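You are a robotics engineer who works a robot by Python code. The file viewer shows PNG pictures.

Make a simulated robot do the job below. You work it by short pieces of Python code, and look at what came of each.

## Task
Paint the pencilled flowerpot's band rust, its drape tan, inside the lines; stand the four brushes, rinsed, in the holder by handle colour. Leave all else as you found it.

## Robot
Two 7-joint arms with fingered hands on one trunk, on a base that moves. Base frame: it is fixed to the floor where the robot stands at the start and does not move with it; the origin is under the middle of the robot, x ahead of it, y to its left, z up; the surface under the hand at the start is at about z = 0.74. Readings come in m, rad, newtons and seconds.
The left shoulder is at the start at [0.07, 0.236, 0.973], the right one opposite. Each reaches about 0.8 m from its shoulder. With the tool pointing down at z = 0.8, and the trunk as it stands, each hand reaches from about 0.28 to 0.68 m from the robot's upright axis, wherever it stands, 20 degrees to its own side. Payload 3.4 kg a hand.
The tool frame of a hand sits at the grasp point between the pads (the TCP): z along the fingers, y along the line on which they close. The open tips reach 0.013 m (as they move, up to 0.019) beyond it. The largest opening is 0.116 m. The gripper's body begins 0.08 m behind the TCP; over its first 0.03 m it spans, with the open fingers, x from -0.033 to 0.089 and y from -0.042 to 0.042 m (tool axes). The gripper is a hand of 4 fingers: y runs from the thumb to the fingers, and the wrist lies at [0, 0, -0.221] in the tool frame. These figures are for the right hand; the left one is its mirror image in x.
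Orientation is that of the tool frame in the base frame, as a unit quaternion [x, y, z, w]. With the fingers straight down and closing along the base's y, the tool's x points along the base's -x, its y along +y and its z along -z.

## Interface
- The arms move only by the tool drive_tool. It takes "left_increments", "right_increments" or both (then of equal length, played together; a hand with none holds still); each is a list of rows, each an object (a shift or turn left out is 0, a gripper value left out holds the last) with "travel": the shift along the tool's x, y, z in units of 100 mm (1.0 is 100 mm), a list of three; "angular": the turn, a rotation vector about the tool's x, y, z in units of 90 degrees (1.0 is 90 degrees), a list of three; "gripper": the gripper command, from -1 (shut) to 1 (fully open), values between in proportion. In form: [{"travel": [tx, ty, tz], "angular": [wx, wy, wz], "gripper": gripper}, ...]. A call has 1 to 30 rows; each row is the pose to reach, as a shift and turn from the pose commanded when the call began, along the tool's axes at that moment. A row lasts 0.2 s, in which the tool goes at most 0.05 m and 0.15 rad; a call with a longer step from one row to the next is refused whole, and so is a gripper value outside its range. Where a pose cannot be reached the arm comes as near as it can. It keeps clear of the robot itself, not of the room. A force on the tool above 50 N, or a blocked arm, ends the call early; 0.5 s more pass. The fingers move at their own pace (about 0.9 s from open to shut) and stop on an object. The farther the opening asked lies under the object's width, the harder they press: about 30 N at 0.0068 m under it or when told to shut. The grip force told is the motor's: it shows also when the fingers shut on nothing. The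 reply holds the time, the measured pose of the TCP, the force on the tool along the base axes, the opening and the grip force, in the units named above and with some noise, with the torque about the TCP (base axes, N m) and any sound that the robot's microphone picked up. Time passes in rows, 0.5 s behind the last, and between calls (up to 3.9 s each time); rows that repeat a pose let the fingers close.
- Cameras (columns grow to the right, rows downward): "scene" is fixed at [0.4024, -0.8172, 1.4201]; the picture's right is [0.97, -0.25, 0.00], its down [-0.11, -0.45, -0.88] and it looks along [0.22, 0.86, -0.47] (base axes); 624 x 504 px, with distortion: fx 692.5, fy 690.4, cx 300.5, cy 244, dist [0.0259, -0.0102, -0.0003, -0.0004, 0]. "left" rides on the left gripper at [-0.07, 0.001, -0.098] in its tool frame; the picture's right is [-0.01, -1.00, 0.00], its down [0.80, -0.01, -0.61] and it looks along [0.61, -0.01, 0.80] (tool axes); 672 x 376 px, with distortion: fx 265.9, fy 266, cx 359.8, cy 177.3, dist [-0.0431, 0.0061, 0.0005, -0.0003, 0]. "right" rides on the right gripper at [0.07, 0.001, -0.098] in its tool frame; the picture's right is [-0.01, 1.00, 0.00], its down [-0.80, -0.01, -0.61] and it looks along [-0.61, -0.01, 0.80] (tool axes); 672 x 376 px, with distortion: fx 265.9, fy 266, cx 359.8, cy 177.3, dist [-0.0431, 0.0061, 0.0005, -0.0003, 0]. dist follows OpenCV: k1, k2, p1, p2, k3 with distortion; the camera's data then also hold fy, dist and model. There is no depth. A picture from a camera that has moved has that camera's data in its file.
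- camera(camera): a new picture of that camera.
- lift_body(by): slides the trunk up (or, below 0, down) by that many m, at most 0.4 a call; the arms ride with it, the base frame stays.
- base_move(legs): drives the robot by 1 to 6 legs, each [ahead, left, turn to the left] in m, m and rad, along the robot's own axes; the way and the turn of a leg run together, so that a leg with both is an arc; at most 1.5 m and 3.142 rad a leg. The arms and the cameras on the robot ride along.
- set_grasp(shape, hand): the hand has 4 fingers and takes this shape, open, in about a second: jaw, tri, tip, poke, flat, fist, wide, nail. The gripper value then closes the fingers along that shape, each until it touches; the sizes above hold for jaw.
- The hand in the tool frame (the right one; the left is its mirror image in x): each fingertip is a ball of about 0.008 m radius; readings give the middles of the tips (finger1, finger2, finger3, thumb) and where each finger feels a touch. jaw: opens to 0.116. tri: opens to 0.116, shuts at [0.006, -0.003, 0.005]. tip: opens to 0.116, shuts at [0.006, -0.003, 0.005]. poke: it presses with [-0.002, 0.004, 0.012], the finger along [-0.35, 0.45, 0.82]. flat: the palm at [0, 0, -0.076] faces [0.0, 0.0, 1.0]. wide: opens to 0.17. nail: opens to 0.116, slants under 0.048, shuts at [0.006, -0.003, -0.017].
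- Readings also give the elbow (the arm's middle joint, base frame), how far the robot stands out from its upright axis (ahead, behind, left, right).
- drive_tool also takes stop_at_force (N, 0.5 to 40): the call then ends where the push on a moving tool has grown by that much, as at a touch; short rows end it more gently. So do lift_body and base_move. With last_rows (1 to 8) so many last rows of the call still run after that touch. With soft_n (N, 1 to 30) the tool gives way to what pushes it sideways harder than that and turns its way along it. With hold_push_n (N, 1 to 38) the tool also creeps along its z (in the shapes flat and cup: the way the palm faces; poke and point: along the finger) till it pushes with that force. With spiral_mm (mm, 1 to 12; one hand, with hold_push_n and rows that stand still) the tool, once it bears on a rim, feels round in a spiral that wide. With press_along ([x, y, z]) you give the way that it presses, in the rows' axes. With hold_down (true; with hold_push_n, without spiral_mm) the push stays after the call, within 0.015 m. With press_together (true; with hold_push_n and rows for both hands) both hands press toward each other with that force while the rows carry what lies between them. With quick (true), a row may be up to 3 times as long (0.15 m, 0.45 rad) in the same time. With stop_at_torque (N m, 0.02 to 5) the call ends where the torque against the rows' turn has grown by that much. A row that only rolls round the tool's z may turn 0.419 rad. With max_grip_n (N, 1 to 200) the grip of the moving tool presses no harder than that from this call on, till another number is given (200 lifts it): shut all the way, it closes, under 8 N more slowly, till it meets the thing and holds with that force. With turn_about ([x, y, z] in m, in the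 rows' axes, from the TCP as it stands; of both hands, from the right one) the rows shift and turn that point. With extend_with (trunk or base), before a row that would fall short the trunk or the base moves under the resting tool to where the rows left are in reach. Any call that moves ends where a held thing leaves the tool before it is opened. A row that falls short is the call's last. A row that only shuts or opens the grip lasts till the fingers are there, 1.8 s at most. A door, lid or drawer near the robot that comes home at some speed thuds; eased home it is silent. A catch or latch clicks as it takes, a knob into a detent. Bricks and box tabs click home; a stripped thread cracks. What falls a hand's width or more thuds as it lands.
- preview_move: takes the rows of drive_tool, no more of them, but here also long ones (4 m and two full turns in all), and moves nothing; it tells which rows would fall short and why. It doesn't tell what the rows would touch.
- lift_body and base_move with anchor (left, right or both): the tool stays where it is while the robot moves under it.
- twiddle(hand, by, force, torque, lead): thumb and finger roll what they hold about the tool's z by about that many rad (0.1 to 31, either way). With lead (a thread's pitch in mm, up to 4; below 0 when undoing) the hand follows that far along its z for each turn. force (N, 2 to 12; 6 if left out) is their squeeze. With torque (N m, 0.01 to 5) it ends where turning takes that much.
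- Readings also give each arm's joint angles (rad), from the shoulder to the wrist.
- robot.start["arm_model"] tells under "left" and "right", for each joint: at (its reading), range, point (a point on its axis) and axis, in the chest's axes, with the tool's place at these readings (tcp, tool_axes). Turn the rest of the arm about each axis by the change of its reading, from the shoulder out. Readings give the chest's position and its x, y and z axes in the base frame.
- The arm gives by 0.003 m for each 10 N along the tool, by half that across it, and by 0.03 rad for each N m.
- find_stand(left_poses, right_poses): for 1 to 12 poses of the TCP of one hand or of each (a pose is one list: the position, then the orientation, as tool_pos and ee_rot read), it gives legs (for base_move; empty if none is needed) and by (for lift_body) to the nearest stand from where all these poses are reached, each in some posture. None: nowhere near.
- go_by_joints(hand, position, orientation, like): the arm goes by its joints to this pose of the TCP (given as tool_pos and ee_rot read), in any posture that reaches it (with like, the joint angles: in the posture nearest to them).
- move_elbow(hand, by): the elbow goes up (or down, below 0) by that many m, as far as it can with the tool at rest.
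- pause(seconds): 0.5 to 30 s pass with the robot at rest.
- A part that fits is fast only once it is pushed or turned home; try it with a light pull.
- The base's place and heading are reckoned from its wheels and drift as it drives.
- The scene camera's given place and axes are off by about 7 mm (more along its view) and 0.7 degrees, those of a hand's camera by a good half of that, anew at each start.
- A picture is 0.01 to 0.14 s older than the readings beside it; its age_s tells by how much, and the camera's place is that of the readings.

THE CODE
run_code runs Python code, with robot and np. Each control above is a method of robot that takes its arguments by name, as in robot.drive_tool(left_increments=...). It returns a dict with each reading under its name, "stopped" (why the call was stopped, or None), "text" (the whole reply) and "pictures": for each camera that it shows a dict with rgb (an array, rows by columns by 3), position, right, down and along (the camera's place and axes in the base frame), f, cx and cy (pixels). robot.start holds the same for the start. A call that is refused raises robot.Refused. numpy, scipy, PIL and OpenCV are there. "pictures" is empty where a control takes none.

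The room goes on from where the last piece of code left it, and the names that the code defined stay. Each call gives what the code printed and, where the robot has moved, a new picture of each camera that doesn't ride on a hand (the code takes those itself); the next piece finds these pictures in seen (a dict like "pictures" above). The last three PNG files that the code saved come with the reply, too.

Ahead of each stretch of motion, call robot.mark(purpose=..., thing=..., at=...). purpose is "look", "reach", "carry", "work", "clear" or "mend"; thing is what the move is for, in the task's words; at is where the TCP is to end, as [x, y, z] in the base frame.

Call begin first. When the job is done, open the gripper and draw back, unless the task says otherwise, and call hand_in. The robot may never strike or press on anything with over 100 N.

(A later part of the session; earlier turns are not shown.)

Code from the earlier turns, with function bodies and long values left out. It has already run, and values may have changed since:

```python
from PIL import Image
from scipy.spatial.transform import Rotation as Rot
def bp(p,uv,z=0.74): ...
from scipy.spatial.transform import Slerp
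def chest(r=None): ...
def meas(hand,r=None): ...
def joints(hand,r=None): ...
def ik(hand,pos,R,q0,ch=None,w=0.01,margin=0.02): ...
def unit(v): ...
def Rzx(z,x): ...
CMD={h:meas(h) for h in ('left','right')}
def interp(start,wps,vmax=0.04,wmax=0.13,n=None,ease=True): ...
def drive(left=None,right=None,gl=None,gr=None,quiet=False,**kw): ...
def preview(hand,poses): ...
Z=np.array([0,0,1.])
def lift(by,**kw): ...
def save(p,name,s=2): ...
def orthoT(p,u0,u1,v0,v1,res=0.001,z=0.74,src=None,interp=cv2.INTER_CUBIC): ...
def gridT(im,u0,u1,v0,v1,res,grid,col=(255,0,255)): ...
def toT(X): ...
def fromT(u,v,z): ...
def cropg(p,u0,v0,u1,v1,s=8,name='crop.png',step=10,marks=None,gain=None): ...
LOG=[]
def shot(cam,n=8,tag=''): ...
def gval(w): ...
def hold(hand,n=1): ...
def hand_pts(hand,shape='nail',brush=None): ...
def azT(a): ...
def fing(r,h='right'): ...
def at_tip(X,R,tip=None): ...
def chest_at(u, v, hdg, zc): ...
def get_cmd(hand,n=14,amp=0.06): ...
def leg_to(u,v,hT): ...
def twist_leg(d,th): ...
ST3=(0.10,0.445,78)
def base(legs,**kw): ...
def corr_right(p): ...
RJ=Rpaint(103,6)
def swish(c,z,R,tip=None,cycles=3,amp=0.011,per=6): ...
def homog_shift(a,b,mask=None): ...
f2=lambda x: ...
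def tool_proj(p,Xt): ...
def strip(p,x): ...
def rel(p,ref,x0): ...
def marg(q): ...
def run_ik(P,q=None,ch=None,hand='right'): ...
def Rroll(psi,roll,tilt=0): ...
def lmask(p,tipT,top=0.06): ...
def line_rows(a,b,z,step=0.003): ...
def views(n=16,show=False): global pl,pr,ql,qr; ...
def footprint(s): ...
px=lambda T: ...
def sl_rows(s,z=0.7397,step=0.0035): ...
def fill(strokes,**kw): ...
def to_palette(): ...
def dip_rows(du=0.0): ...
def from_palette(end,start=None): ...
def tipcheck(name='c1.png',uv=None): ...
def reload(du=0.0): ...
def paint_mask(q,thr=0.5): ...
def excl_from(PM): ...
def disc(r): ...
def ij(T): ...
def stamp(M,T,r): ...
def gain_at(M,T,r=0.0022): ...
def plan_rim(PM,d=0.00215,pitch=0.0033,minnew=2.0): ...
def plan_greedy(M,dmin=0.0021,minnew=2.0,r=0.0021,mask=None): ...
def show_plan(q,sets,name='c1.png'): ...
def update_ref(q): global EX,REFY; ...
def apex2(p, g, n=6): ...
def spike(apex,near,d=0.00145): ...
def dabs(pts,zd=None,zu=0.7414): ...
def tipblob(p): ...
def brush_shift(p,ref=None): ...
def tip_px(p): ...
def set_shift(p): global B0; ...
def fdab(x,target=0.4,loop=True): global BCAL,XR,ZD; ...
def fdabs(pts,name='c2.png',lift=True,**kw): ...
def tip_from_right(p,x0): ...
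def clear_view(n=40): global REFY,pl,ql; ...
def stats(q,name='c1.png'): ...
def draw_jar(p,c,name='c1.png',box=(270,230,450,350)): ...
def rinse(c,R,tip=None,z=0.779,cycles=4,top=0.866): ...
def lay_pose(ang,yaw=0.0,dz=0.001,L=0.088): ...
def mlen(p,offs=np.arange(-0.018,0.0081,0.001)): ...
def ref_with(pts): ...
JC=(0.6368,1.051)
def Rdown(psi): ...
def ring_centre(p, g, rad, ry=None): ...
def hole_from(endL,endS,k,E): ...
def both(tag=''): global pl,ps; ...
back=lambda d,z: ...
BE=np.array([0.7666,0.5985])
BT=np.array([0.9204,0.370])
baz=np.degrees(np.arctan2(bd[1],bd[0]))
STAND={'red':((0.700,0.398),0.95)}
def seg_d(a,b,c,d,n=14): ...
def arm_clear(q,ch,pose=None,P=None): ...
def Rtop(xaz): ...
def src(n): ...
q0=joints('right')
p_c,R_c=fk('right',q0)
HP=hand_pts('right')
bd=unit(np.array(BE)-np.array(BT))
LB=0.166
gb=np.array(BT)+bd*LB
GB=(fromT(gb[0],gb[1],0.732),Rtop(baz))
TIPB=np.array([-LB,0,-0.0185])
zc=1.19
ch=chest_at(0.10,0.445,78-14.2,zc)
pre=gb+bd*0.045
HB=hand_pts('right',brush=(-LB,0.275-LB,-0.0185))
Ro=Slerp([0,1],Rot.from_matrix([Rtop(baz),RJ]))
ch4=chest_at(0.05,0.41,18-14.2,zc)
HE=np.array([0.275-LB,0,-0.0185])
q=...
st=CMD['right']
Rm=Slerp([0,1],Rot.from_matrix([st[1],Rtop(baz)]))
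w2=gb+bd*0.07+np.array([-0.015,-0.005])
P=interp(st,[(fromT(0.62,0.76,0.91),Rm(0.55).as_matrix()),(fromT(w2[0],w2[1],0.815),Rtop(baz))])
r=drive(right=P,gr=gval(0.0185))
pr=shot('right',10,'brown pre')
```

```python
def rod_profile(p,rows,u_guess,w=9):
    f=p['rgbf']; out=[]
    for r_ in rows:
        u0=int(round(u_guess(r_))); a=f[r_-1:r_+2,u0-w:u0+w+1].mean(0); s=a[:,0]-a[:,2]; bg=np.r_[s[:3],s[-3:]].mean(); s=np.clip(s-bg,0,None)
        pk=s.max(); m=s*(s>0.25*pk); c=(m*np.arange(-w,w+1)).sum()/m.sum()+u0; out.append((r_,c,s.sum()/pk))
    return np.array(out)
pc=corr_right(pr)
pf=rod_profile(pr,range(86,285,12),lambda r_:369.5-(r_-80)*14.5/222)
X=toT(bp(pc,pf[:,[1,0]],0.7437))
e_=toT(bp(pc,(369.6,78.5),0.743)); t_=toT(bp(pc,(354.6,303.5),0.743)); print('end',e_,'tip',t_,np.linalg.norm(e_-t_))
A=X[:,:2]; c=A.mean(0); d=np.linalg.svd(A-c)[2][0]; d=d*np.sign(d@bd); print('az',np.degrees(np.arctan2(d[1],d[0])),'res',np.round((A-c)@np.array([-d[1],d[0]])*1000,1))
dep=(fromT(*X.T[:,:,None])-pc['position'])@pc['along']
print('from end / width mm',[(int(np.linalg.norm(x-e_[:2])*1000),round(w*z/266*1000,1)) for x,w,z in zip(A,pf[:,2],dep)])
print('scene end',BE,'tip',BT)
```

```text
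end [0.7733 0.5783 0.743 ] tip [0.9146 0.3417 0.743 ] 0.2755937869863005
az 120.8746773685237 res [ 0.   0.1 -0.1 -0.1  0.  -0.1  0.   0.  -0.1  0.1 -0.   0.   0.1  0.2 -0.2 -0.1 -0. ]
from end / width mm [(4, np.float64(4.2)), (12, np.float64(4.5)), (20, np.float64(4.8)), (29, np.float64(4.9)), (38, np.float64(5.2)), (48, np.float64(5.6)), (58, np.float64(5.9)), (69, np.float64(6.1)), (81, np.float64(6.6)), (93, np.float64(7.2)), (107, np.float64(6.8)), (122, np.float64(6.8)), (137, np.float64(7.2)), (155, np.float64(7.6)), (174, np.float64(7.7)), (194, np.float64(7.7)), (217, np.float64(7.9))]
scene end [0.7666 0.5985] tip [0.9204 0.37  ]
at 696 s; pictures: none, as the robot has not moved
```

```python
baz2=float(np.degrees(np.arctan2(d[1],d[0]))); LB=0.161
g2=c+d*((t_[:2]-c)@d+LB); print(g2)
RB=Rtop(baz2)
STAND['red']=((0.695,0.382),0.95)
robot.mark(purpose='reach',thing='brown brush',at=fromT(g2[0],g2[1],0.732).round(3).tolist())
P=interp(CMD['right'],[(fromT(*(g2+d*0.012),0.765),RB),(fromT(*g2,0.742),RB)],vmax=0.025)
q,_,_,_=run_ik(P); print(arm_clear(q,chest(),P[-1],HP))
r=drive(right=P,gr=gval(0.0175),stop_at_force=None) if False else drive(right=P,gr=gval(0.0183))
print(toT(r['right_elbow']))
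pr=shot('right',10,'brown hover'); save(pr,'r.png')
```

```text
[0.8321 0.48  ]
({'red': 0.007, 'pole': 0.198}, array([0.54, 0.4 , 1.01]))
t 698.7 stopped None
  right [0.9242 0.26   0.7422] dp mm [-0.2 -1.2  0.2] drot [ 0.002 -0.004  0.004] F [0.6, 0.2, -0.7] w 0.0183 gf 0.0 q [-0.199, 0.754, 0.887, 0.988, 0.62, -1.503, -0.222]
[0.5373 0.3982 1.0087]
at 699 s; pictures: scene, r.png
```

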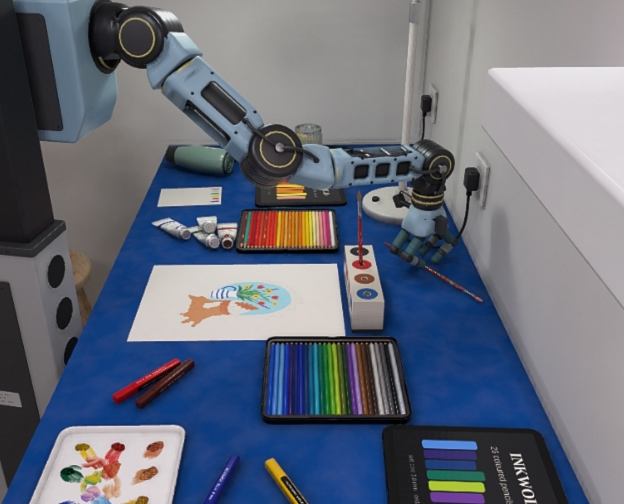

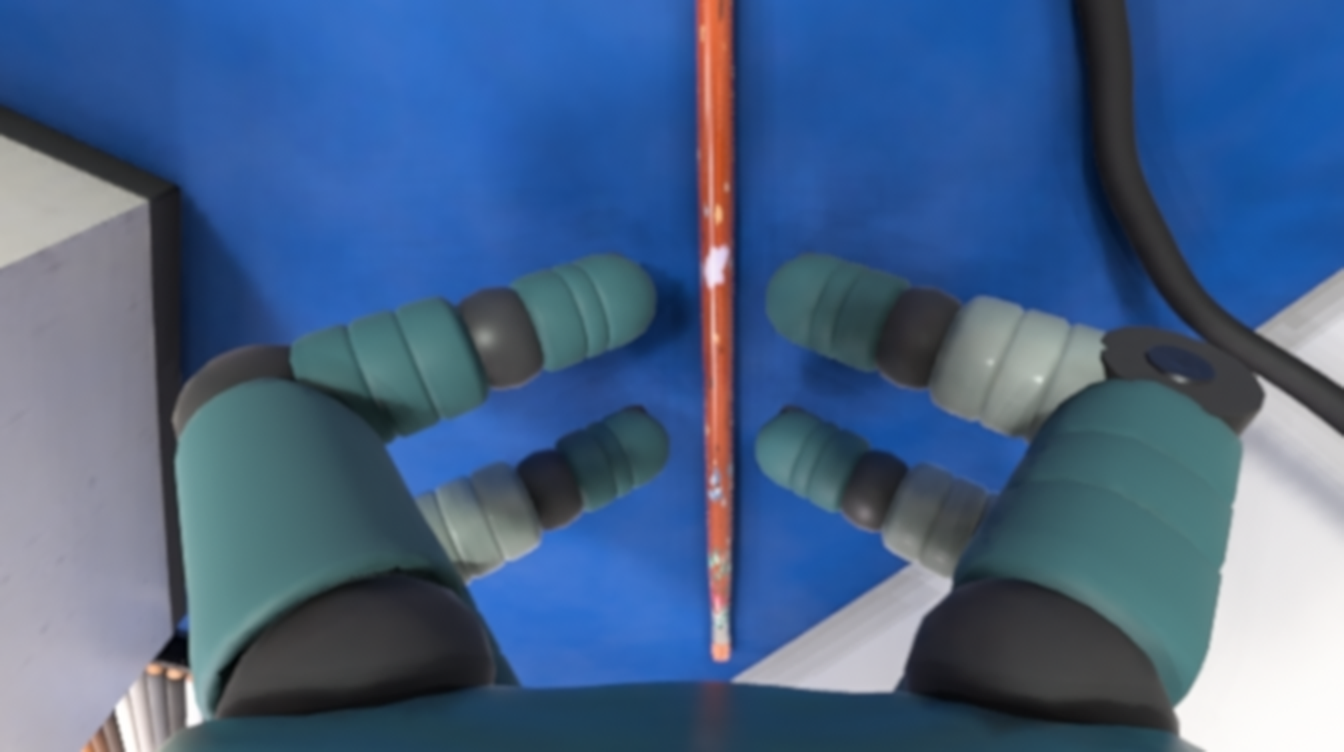

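```python
p,R=CMD['right']; p2=p+R@np.array([0,0.0012,0]); p2[2]=0.7335
r=drive(right=interp(CMD['right'],[(p2,R)],vmax=0.005),gr=gval(0.0183))
r=drive(right=hold('right',6),hold_push_n=15); fing(r)
pr=shot('right',6,'brown pressed'); save(pr,'r.png')
```

```text
t 699.6 stopped None
  right [0.9247 0.2607 0.7325] dp mm [-0.9 -0.8 -1. ] drot [ 0.003 -0.002  0.004] F [0.2, 1.3, -1.1] w 0.0183 gf 0.0 q [-0.173, 0.763, 0.866, 0.937, 0.616, -1.471, -0.234]
t 701.3 stopped None
  right [0.9262 0.2626 0.7306] dp mm [ 0.6  1.1 -2.9] drot [ 0.006 -0.009  0.006] F [0.4, -0.7, 16.0] w 0.0182 gf 0.1 q [-0.162, 0.766, 0.859, 0.915, 0.614, -1.456, -0.243]
  w 0.0182 gf 0.1 meanF [0.45, -0.96, 12.08] 
  tips [[0.0191, 0.0163, -0.0174], [-0.0186, 0.0173, -0.0182], [-0.0192, -0.0169, -0.0178], [0.0184, -0.0168, -0.0175]] 
  touch [[0.018, 0.0151, -0.0078], [-0.0191, 0.0135, -0.0085], [-0.0195, -0.0136, -0.009], [0.0169, -0.0149, -0.0093]]
at 701 s; pictures: scene, r.png
```

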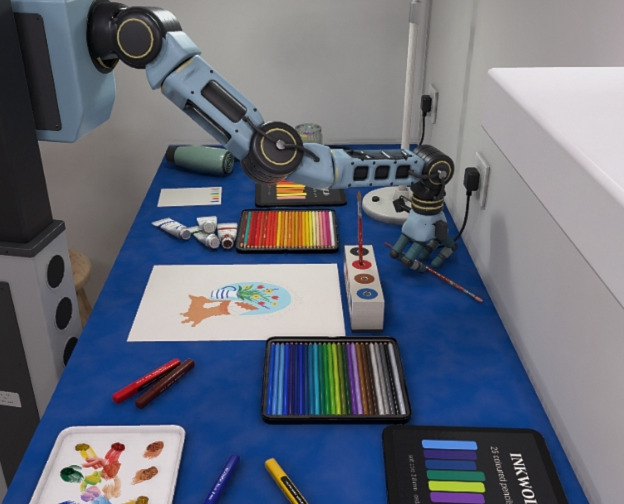

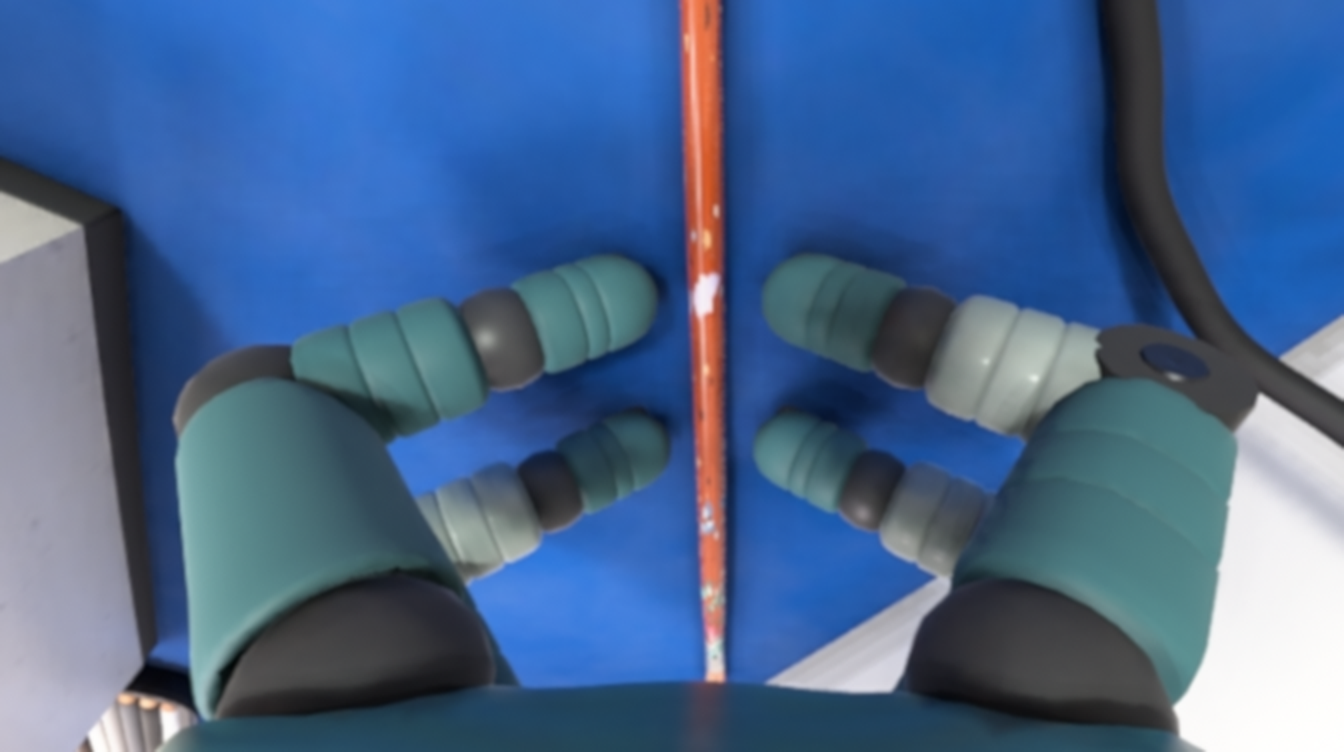

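```python
r=drive(right=hold('right',7),gr=-1,hold_push_n=15,max_grip_n=30); fing(r)
pr=shot('right',6,'brown shut'); cropg(pr,290,90,420,270,s=5,name='c1.png',step=0)
```

```text
t 703.0 stopped None
  right [0.9243 0.2612 0.7285] dp mm [-1.9 -1.4 -2.1] drot [-0.     0.003 -0.003] F [0.5, -0.9, 13.5] w 0.0039 gf 5.2 q [-0.159, 0.764, 0.855, 0.909, 0.613, -1.45, -0.241]
  w 0.0039 gf 5.2 meanF [0.14, -0.42, 13.24] 
  tips [[0.0194, 0.0078, -0.019], [-0.0185, 0.0074, -0.0205], [-0.0192, -0.0084, -0.0194], [0.0187, -0.0079, -0.0203]] 
  touch [[0.0179, 0.0031, -0.0142], [-0.0191, 0.0027, -0.0139], [-0.019, -0.0021, -0.0145], [0.0186, -0.0029, -0.0135]]
at 703 s; pictures: scene, c1.png
```

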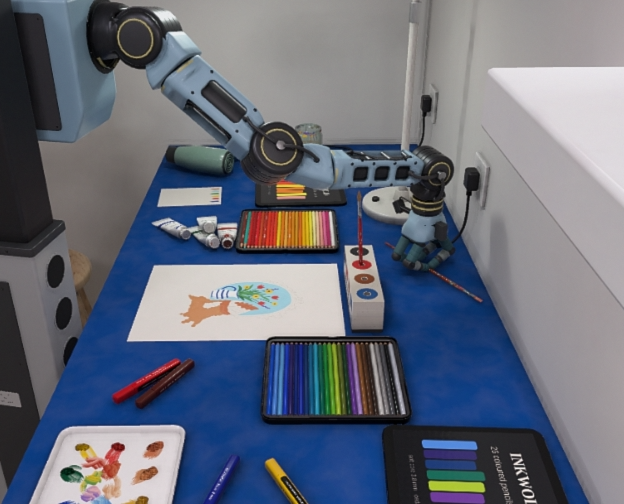

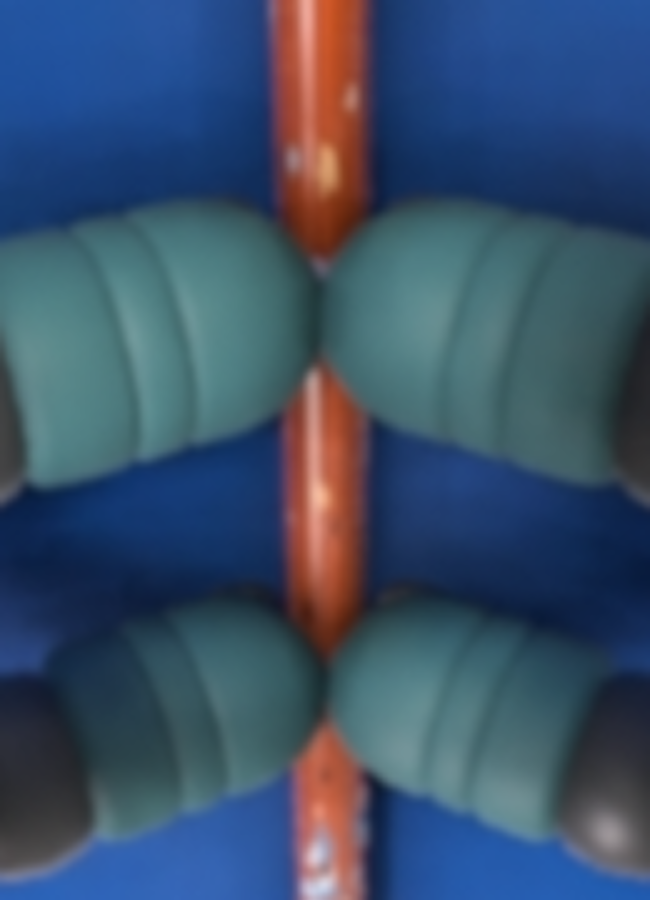

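```python
robot.mark(purpose='carry',thing='brown brush',at=(fromT(*JC,1.03)).round(3).tolist())
p,R=CMD['right']
r=drive(right=[(p+Z*0.006,RB),(p+Z*0.012,RB),(p+Z*0.018,RB)],gr=-1); fing(r)
pr=shot('right',6,'brown lift'); cropg(pr,290,0,420,350,s=3,name='c1.png',step=0)
```

```text
t 704.2 stopped stopped in row 3 (right hand): the held thing left the tool; the commanded pose is now the measured one
  right [0.926  0.2603 0.7376] dp mm [ 1.7 -0.9 -8.9] drot [-0.004  0.005 -0.003] F [-0.5, -0.1, -0.9] w 0.0002 gf 29.8 q [-0.175, 0.768, 0.867, 0.946, 0.613, -1.492, -0.22]
  w 0.0002 gf 29.8 meanF None 
  tips [[0.0193, 0.0029, -0.021], [-0.0189, 0.0051, -0.0205], [-0.0193, -0.0052, -0.0201], [0.0193, -0.0068, -0.02]] 
  touch None
at 704 s; pictures: scene, c1.png
```

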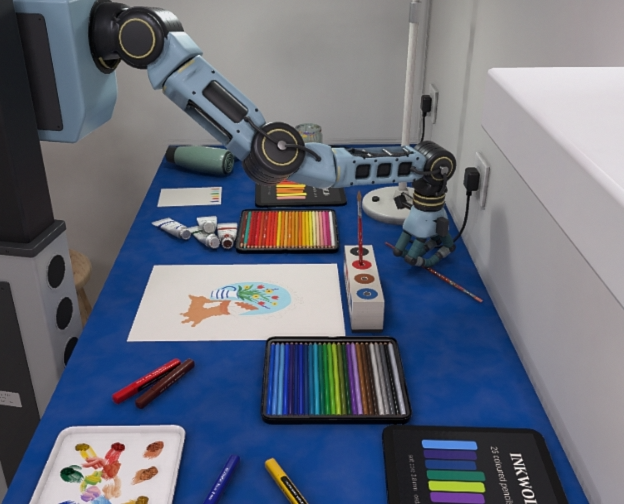

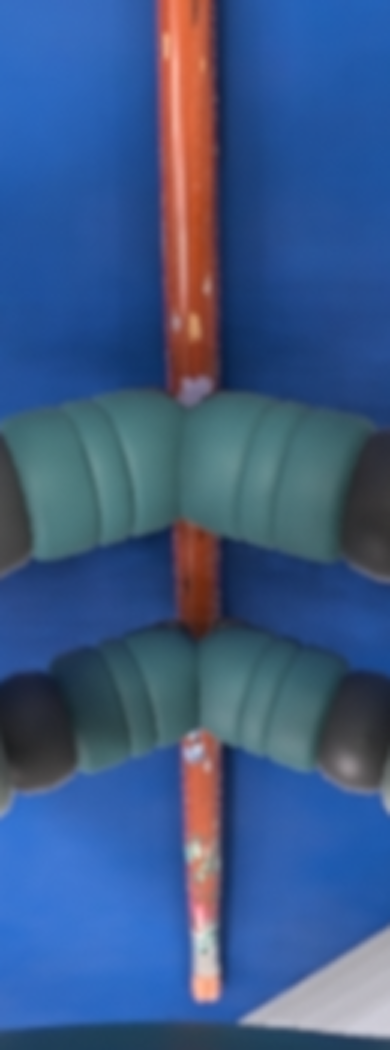

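```python
robot.mark(purpose='mend',thing='brown brush',at=fromT(g2[0],g2[1],0.731).round(3).tolist())
p,R=CMD['right']
r=drive(right=[(p,RB)]*2,gr=gval(0.0175),max_grip_n=5); fing(r)
pr=shot('right',6,'brown open2'); 
pf=rod_profile(pr,range(10,300,24),lambda r_:353+r_*4.5/312,w=16); print(np.round(pf,1).tolist())
save(pr,'r.png')
```

```text
t 705.2 stopped None
  right [0.9261 0.2607 0.7373] dp mm [ 0.1  0.4 -0.3] drot [ 0.001 -0.006 -0.004] F [-0.7, 0.7, 0.2] w 0.0176 gf 0.1 q [-0.183, 0.761, 0.876, 0.958, 0.616, -1.485, -0.22]
  w 0.0176 gf 0.1 meanF None 
  tips [[0.0193, 0.0161, -0.0163], [-0.0189, 0.0164, -0.0176], [-0.0196, -0.0164, -0.0177], [0.0192, -0.0167, -0.0179]] 
  touch None
[[10.0, 351.0, 17.1], [34.0, 351.5, 17.1], [58.0, 352.1, 16.3], [82.0, 352.7, 16.0], [106.0, 353.2, 15.6], [130.0, 352.7, 12.9], [154.0, 353.6, 14.3], [178.0, 354.5, 15.0], [202.0, 355.3, 13.1], [226.0, 355.6, 13.7], [250.0, 357.3, 12.4], [274.0, 357.0, 12.1], [298.0, 357.3, 11.4]]
at 705 s; pictures: scene, r.png
```

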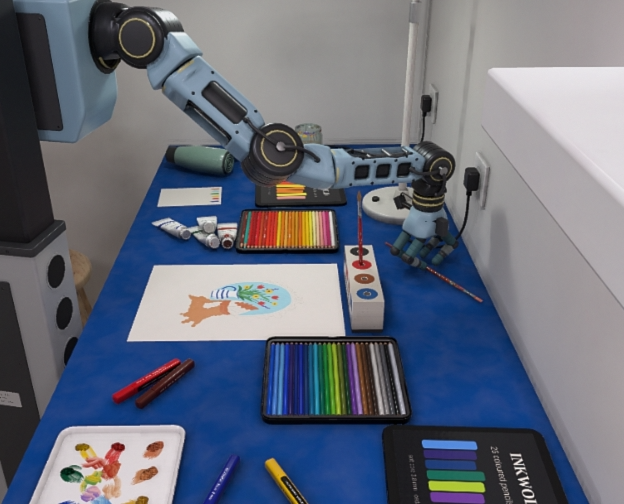

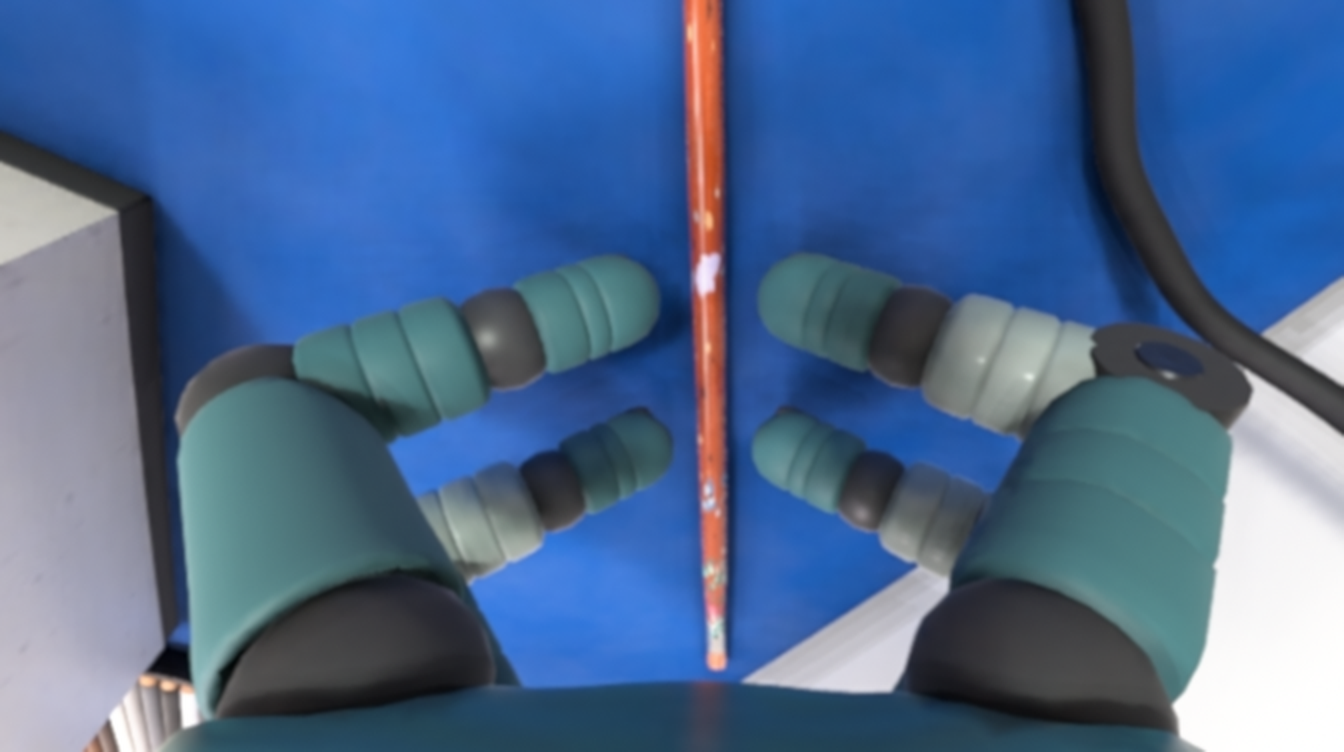

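```python
ppre=[p_ for p_ in LOG if p_['tag']=='brown pre'][-1]
box=(0.60,0.98,0.32,0.74)
a=gridT(orthoT(corr_right(ppre),*box,res=0.0005,z=0.742),*box,0.0005,0.05)
ps=shot('scene',8); 
b=gridT(orthoT(ps,*box,res=0.0005,z=0.742),*box,0.0005,0.05)
Image.fromarray(np.hstack([a,b])).save('c1.png')
plft=[p_ for p_ in LOG if p_['cam']=='left'][-1]; cropg(plft,200,150,460,330,s=5,name='c2.png',step=20)
```

```text
at 705 s; pictures: c1.png, c2.png
```

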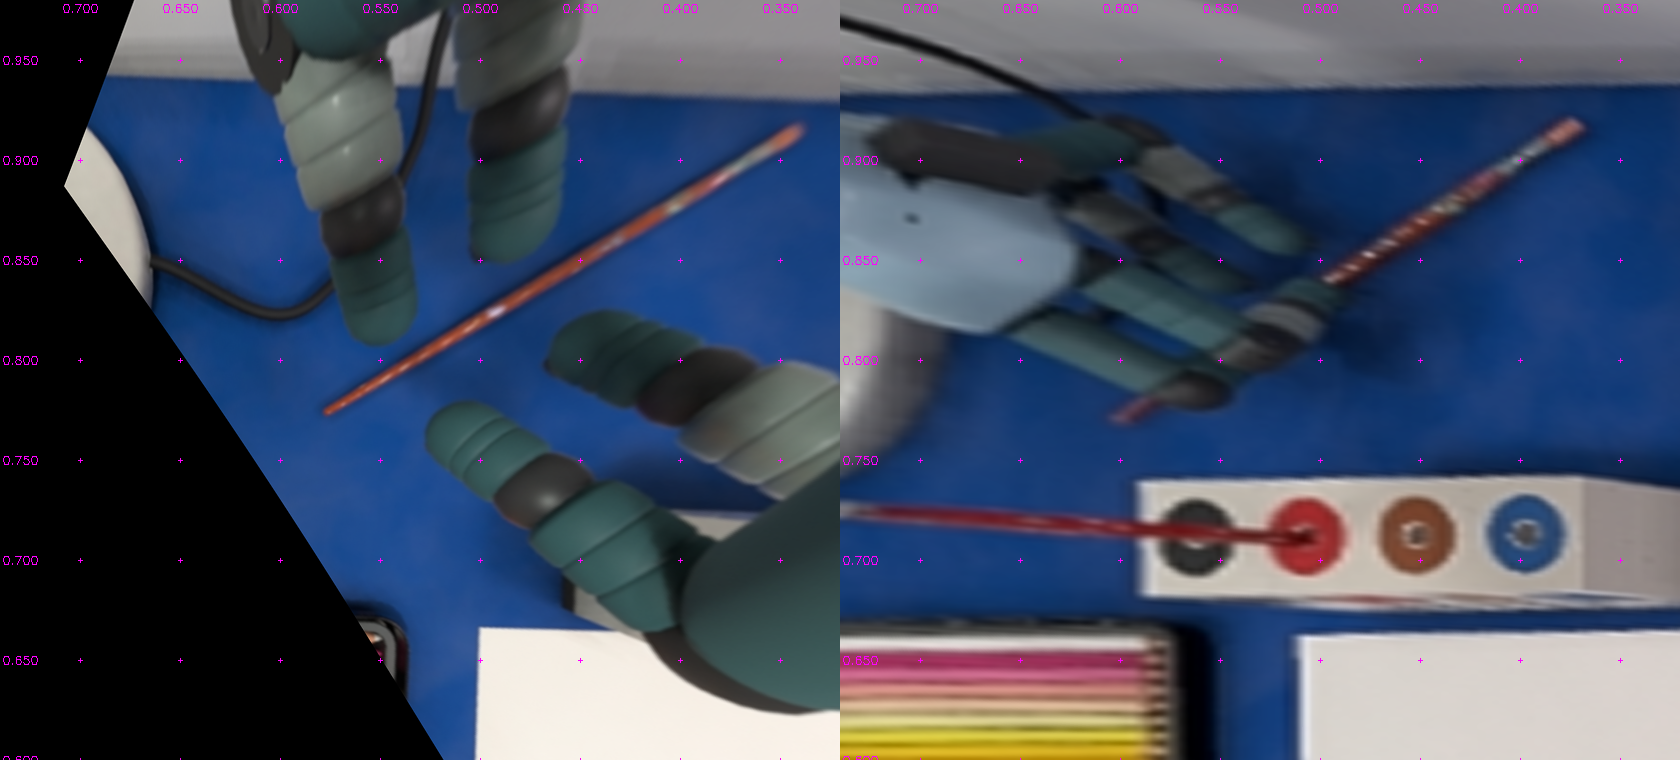

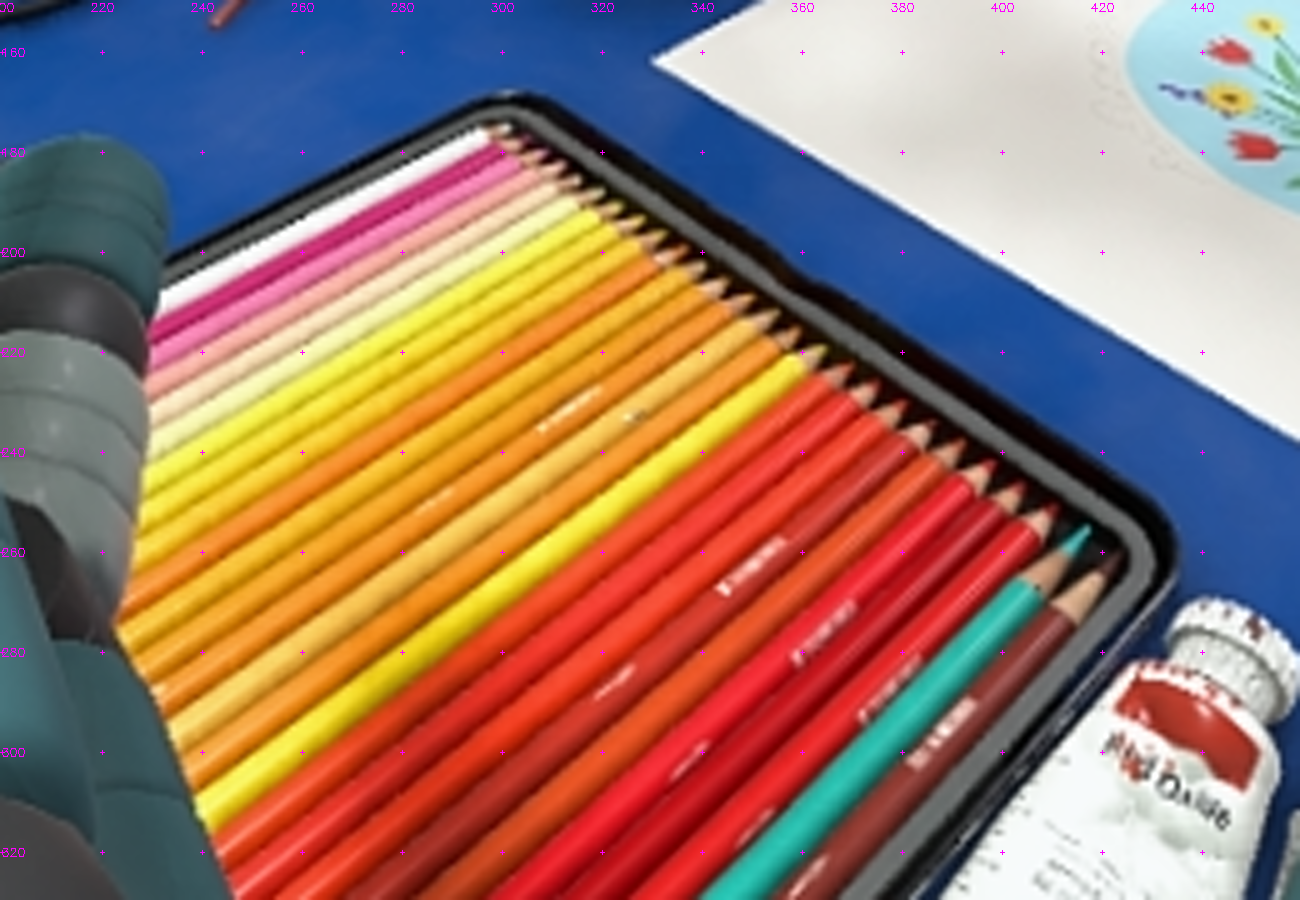

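```python
p,R=CMD['right']; p2=p+R@np.array([0,-0.0003,0]); p2[2]=0.7325
r=drive(right=[(p2,RB)]*5,hold_push_n=3,quiet=True); fing(r)
r=drive(right=hold('right',7),gr=-1,hold_push_n=3,max_grip_n=5); fing(r)
p,R=CMD['right']
r=drive(right=[(p+Z*0.006,RB),(p+Z*0.012,RB),(p+Z*0.017,RB)],gr=-1); fing(r)
pr=shot('right',6,'brown lift2'); cropg(pr,290,0,420,350,s=3,name='c1.png',step=0)
```

```text
w 0.0174 gf 0.1 meanF [0.01, -0.7, 2.45] 
  tips [[0.0195, 0.0161, -0.0164], [-0.0189, 0.0164, -0.0176], [-0.0195, -0.0168, -0.0177], [0.0191, -0.016, -0.0176]] 
  touch [[0.0183, 0.0154, -0.0076], None, [-0.0184, -0.0141, -0.0091], [0.0167, -0.0142, -0.0083]]
t 708.4 stopped None
  right [0.9242 0.2601 0.7313] dp mm [-0.2  0.1 -0.4] drot [0. 0. 0.] F [1.0, 1.3, 2.5] w 0.0003 gf 5.2 q [-0.171, 0.759, 0.866, 0.932, 0.613, -1.464, -0.227]
  w 0.0003 gf 5.2 meanF [0.27, 0.15, 2.64] 
  tips [[0.0192, 0.0081, -0.0186], [-0.0189, 0.0083, -0.0177], [-0.0194, -0.0077, -0.0179], [0.0191, -0.0073, -0.0179]] 
  touch [[0.0188, 0.0023, -0.0133], [-0.0191, 0.0017, -0.0146], [-0.0185, -0.0017, -0.014], [0.0193, -0.0025, -0.0132]]
t 709.5 stopped None
  right [0.9254 0.2611 0.7454] dp mm [ 1.2  1.  -2.9] drot [0.005 0.006 0.004] F [-0.4, -0.6, 0.7] w 0.0002 gf 4.4 q [-0.192, 0.768, 0.887, 0.979, 0.623, -1.518, -0.223]
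  w 0.0002 gf 4.4 meanF None 
  tips [[0.0189, 0.0067, -0.0189], [-0.0195, 0.0069, -0.0188], [-0.0193, -0.0067, -0.019], [0.0197, -0.0061, -0.0189]] 
  touch [[0.0173, 0.0028, -0.0113], [-0.0196, 0.0033, -0.0121], [-0.0189, -0.0026, -0.0122], [0.0186, -0.0028, -0.0117]]
at 709 s; pictures: scene, c1.png
```

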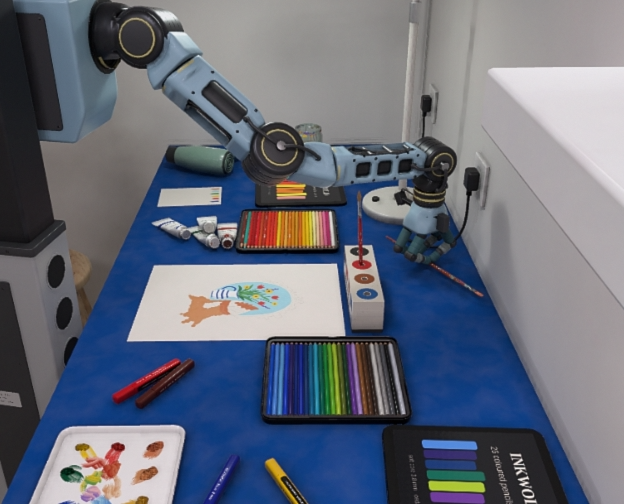

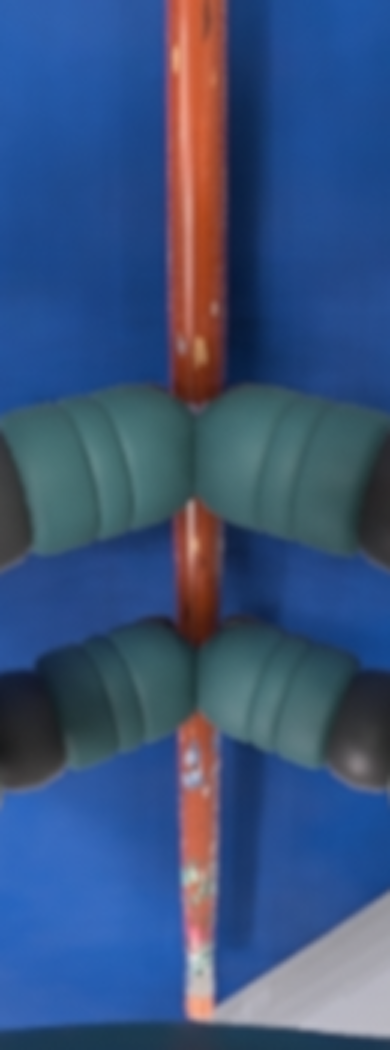

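```python
def Rpitch(az,deg):
    t=np.radians(deg); return Rzx(-Z*np.cos(t)+azT(az)*np.sin(t),azT(az)*np.cos(t)+Z*np.sin(t))
RR=Rpitch(150,2.2); gr_=(0.757,0.553)
robot.mark(purpose='carry',thing='brown brush',at=fromT(*gr_,0.741).round(3).tolist())
P=interp(CMD['right'],[(fromT(0.822,0.49,0.753),Rpitch(124,1.5)),(fromT(*gr_,0.752),RR),(fromT(*gr_,0.7415),RR)],vmax=0.02,wmax=0.1)
print(len(P),run_ik(P))
r=drive(right=P+[P[-1]],gr=-1); fing(r)
pr=shot('right',6,'brown rest'); save(pr,'r.png'); ps=shot('scene',8); cropg(ps,300,170,500,320,s=6,name='c1.png',step=0)
```

```text
7 (array([-0.2852,  0.627 ,  0.7381,  1.3716,  0.6835, -1.5995, -0.4164]), 0.38, np.float64(0.0), np.float64(0.09))
t 711.3 stopped None
  right [0.8699 0.35   0.74  ] dp mm [ 0.4 -0.4 -1.5] drot [-0.004  0.002  0.   ] F [0.3, -0.1, -0.4] w 0.0002 gf 5.6 q [-0.278, 0.627, 0.738, 1.358, 0.679, -1.599, -0.426]
  w 0.0002 gf 5.6 meanF None 
  tips [[0.0189, 0.0067, -0.0189], [-0.0195, 0.0069, -0.0188], [-0.0193, -0.0067, -0.019], [0.0192, -0.0063, -0.0182]] 
  touch [[0.019, 0.003, -0.0113], [-0.018, 0.0029, -0.0117], [-0.0214, -0.0015, -0.0116], [0.0165, -0.0028, -0.0112]]
at 711 s; pictures: scene, r.png, c1.png
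```

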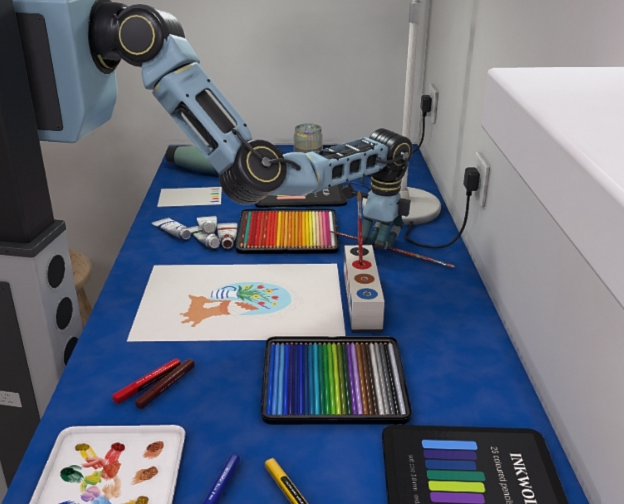

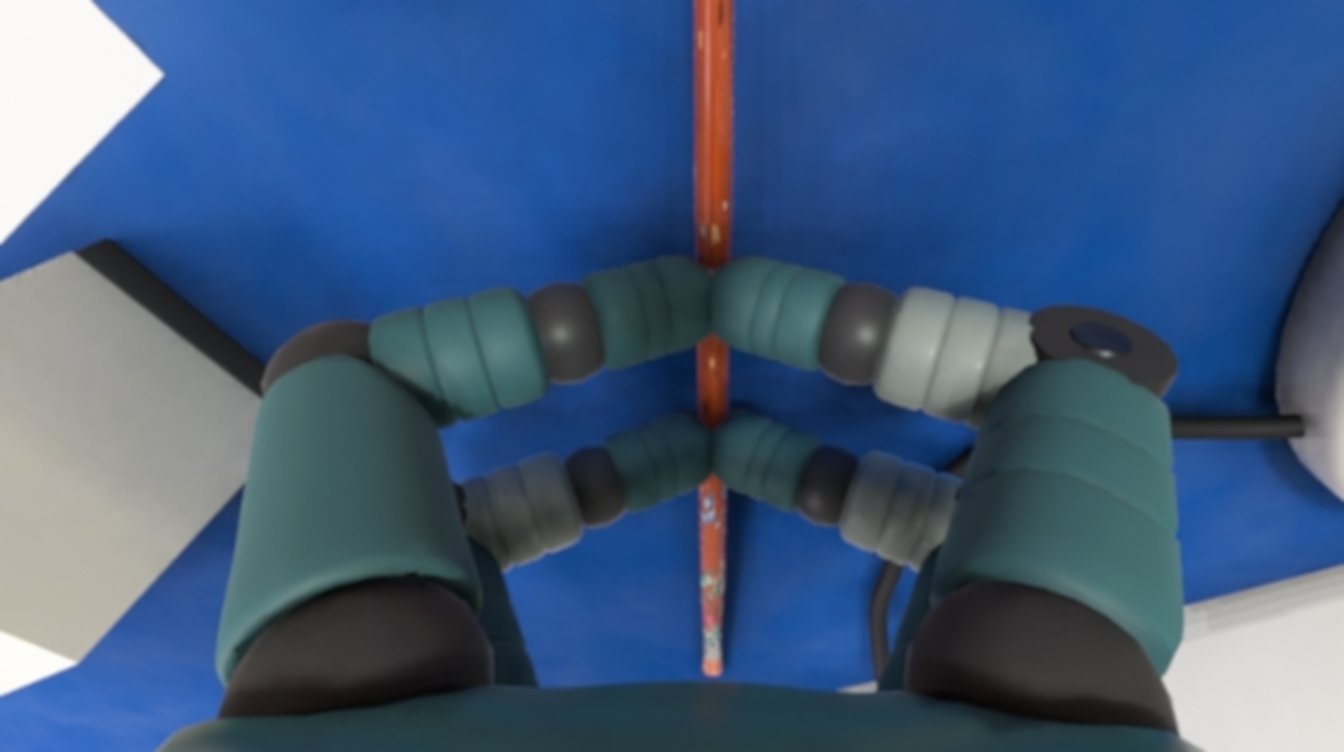

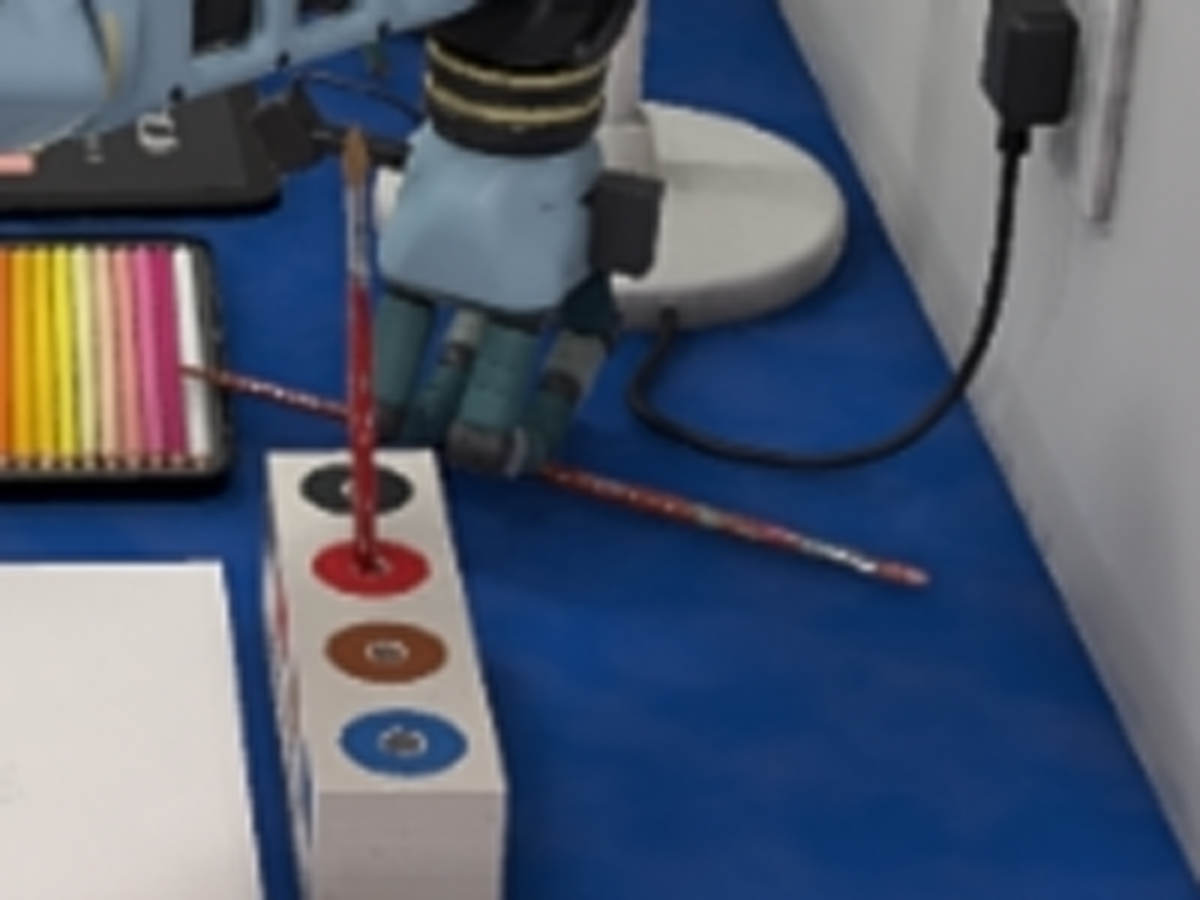

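```python
robot.mark(purpose='reach',thing='brown brush',at=fromT(*gr_,0.732).round(3).tolist())
p,R=CMD['right']
r=drive(right=[(p,R),(p-Z*0.003,R),(p-Z*0.0065,R),(p-Z*0.0085,R)],gr=gval(0.015)); fing(r)
pr=shot('right',6,'brown rest open'); save(pr,'r.png'); ps=shot('scene',8); cropg(ps,300,170,500,320,s=6,name='c1.png',step=0)
```

```text
t 713.1 stopped None
  right [0.8697 0.3502 0.7319] dp mm [ 0.2 -0.2 -1.1] drot [-0.004  0.002  0.   ] F [0.1, -0.3, 1.2] w 0.0149 gf 0.1 q [-0.269, 0.625, 0.726, 1.332, 0.674, -1.574, -0.435]
  w 0.0149 gf 0.1 meanF None 
  tips [[0.0186, 0.0153, -0.0177], [-0.0194, 0.0151, -0.0175], [-0.0181, -0.0161, -0.0179], [0.0184, -0.0153, -0.0168]] 
  touch [None, [-0.0232, 0.0134, -0.0082], None, None]
at 713 s; pictures: scene, r.png, c1.png
```

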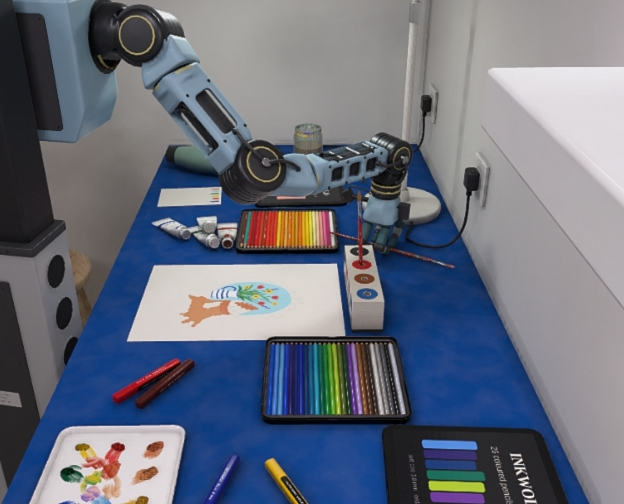

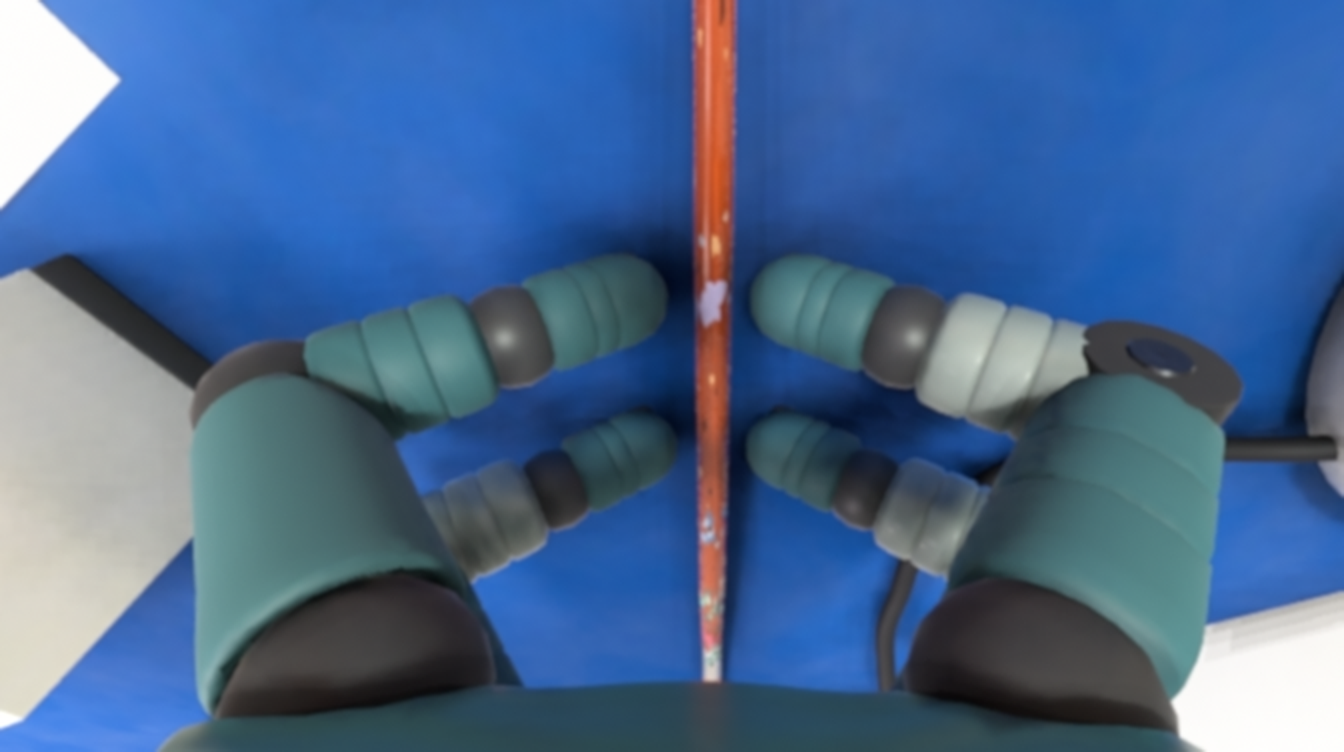

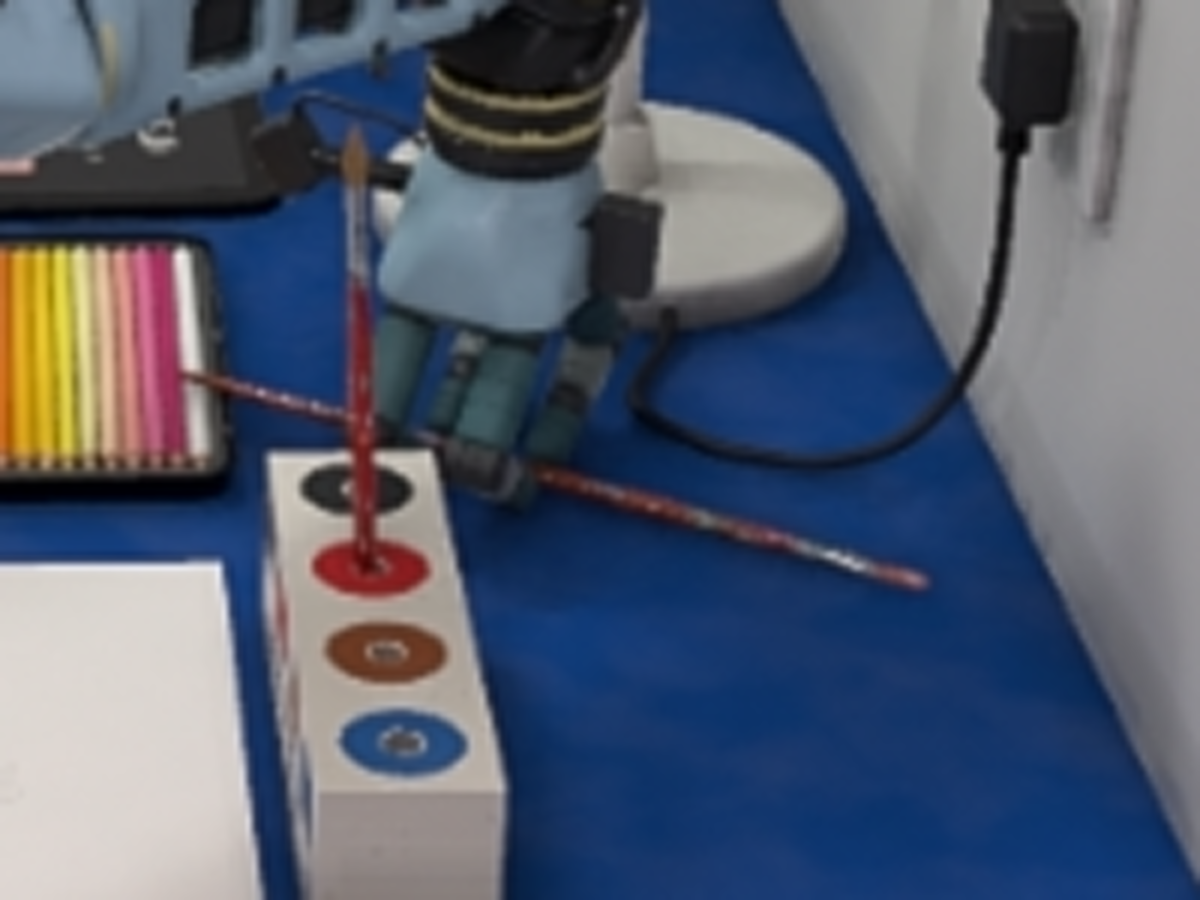

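```python
r=drive(right=hold('right',4),gr=-1,max_grip_n=7); fing(r)
pr=shot('right',6,'brown regrip'); cropg(pr,290,0,420,350,s=3,name='c1.png',step=0)
```

```text
t 714.7 stopped None
  right [0.87   0.3495 0.7322] dp mm [ 0.5 -0.9 -0.8] drot [-0.002  0.001  0.   ] F [-0.5, 0.2, 1.2] w 0.0037 gf 7.1 q [-0.269, 0.625, 0.726, 1.332, 0.674, -1.574, -0.435]
  w 0.0037 gf 7.1 meanF [0.04, -0.03, 0.25] 
  tips [[0.019, 0.0087, -0.0178], [-0.0182, 0.0084, -0.0177], [-0.0191, -0.0094, -0.0178], [0.0179, -0.009, -0.0175]] 
  touch [[0.019, 0.0037, -0.0175], [-0.0193, 0.0035, -0.0173], [-0.018, -0.0033, -0.0188], [0.0185, -0.0033, -0.0178]]
at 715 s; pictures: scene, c1.png
```

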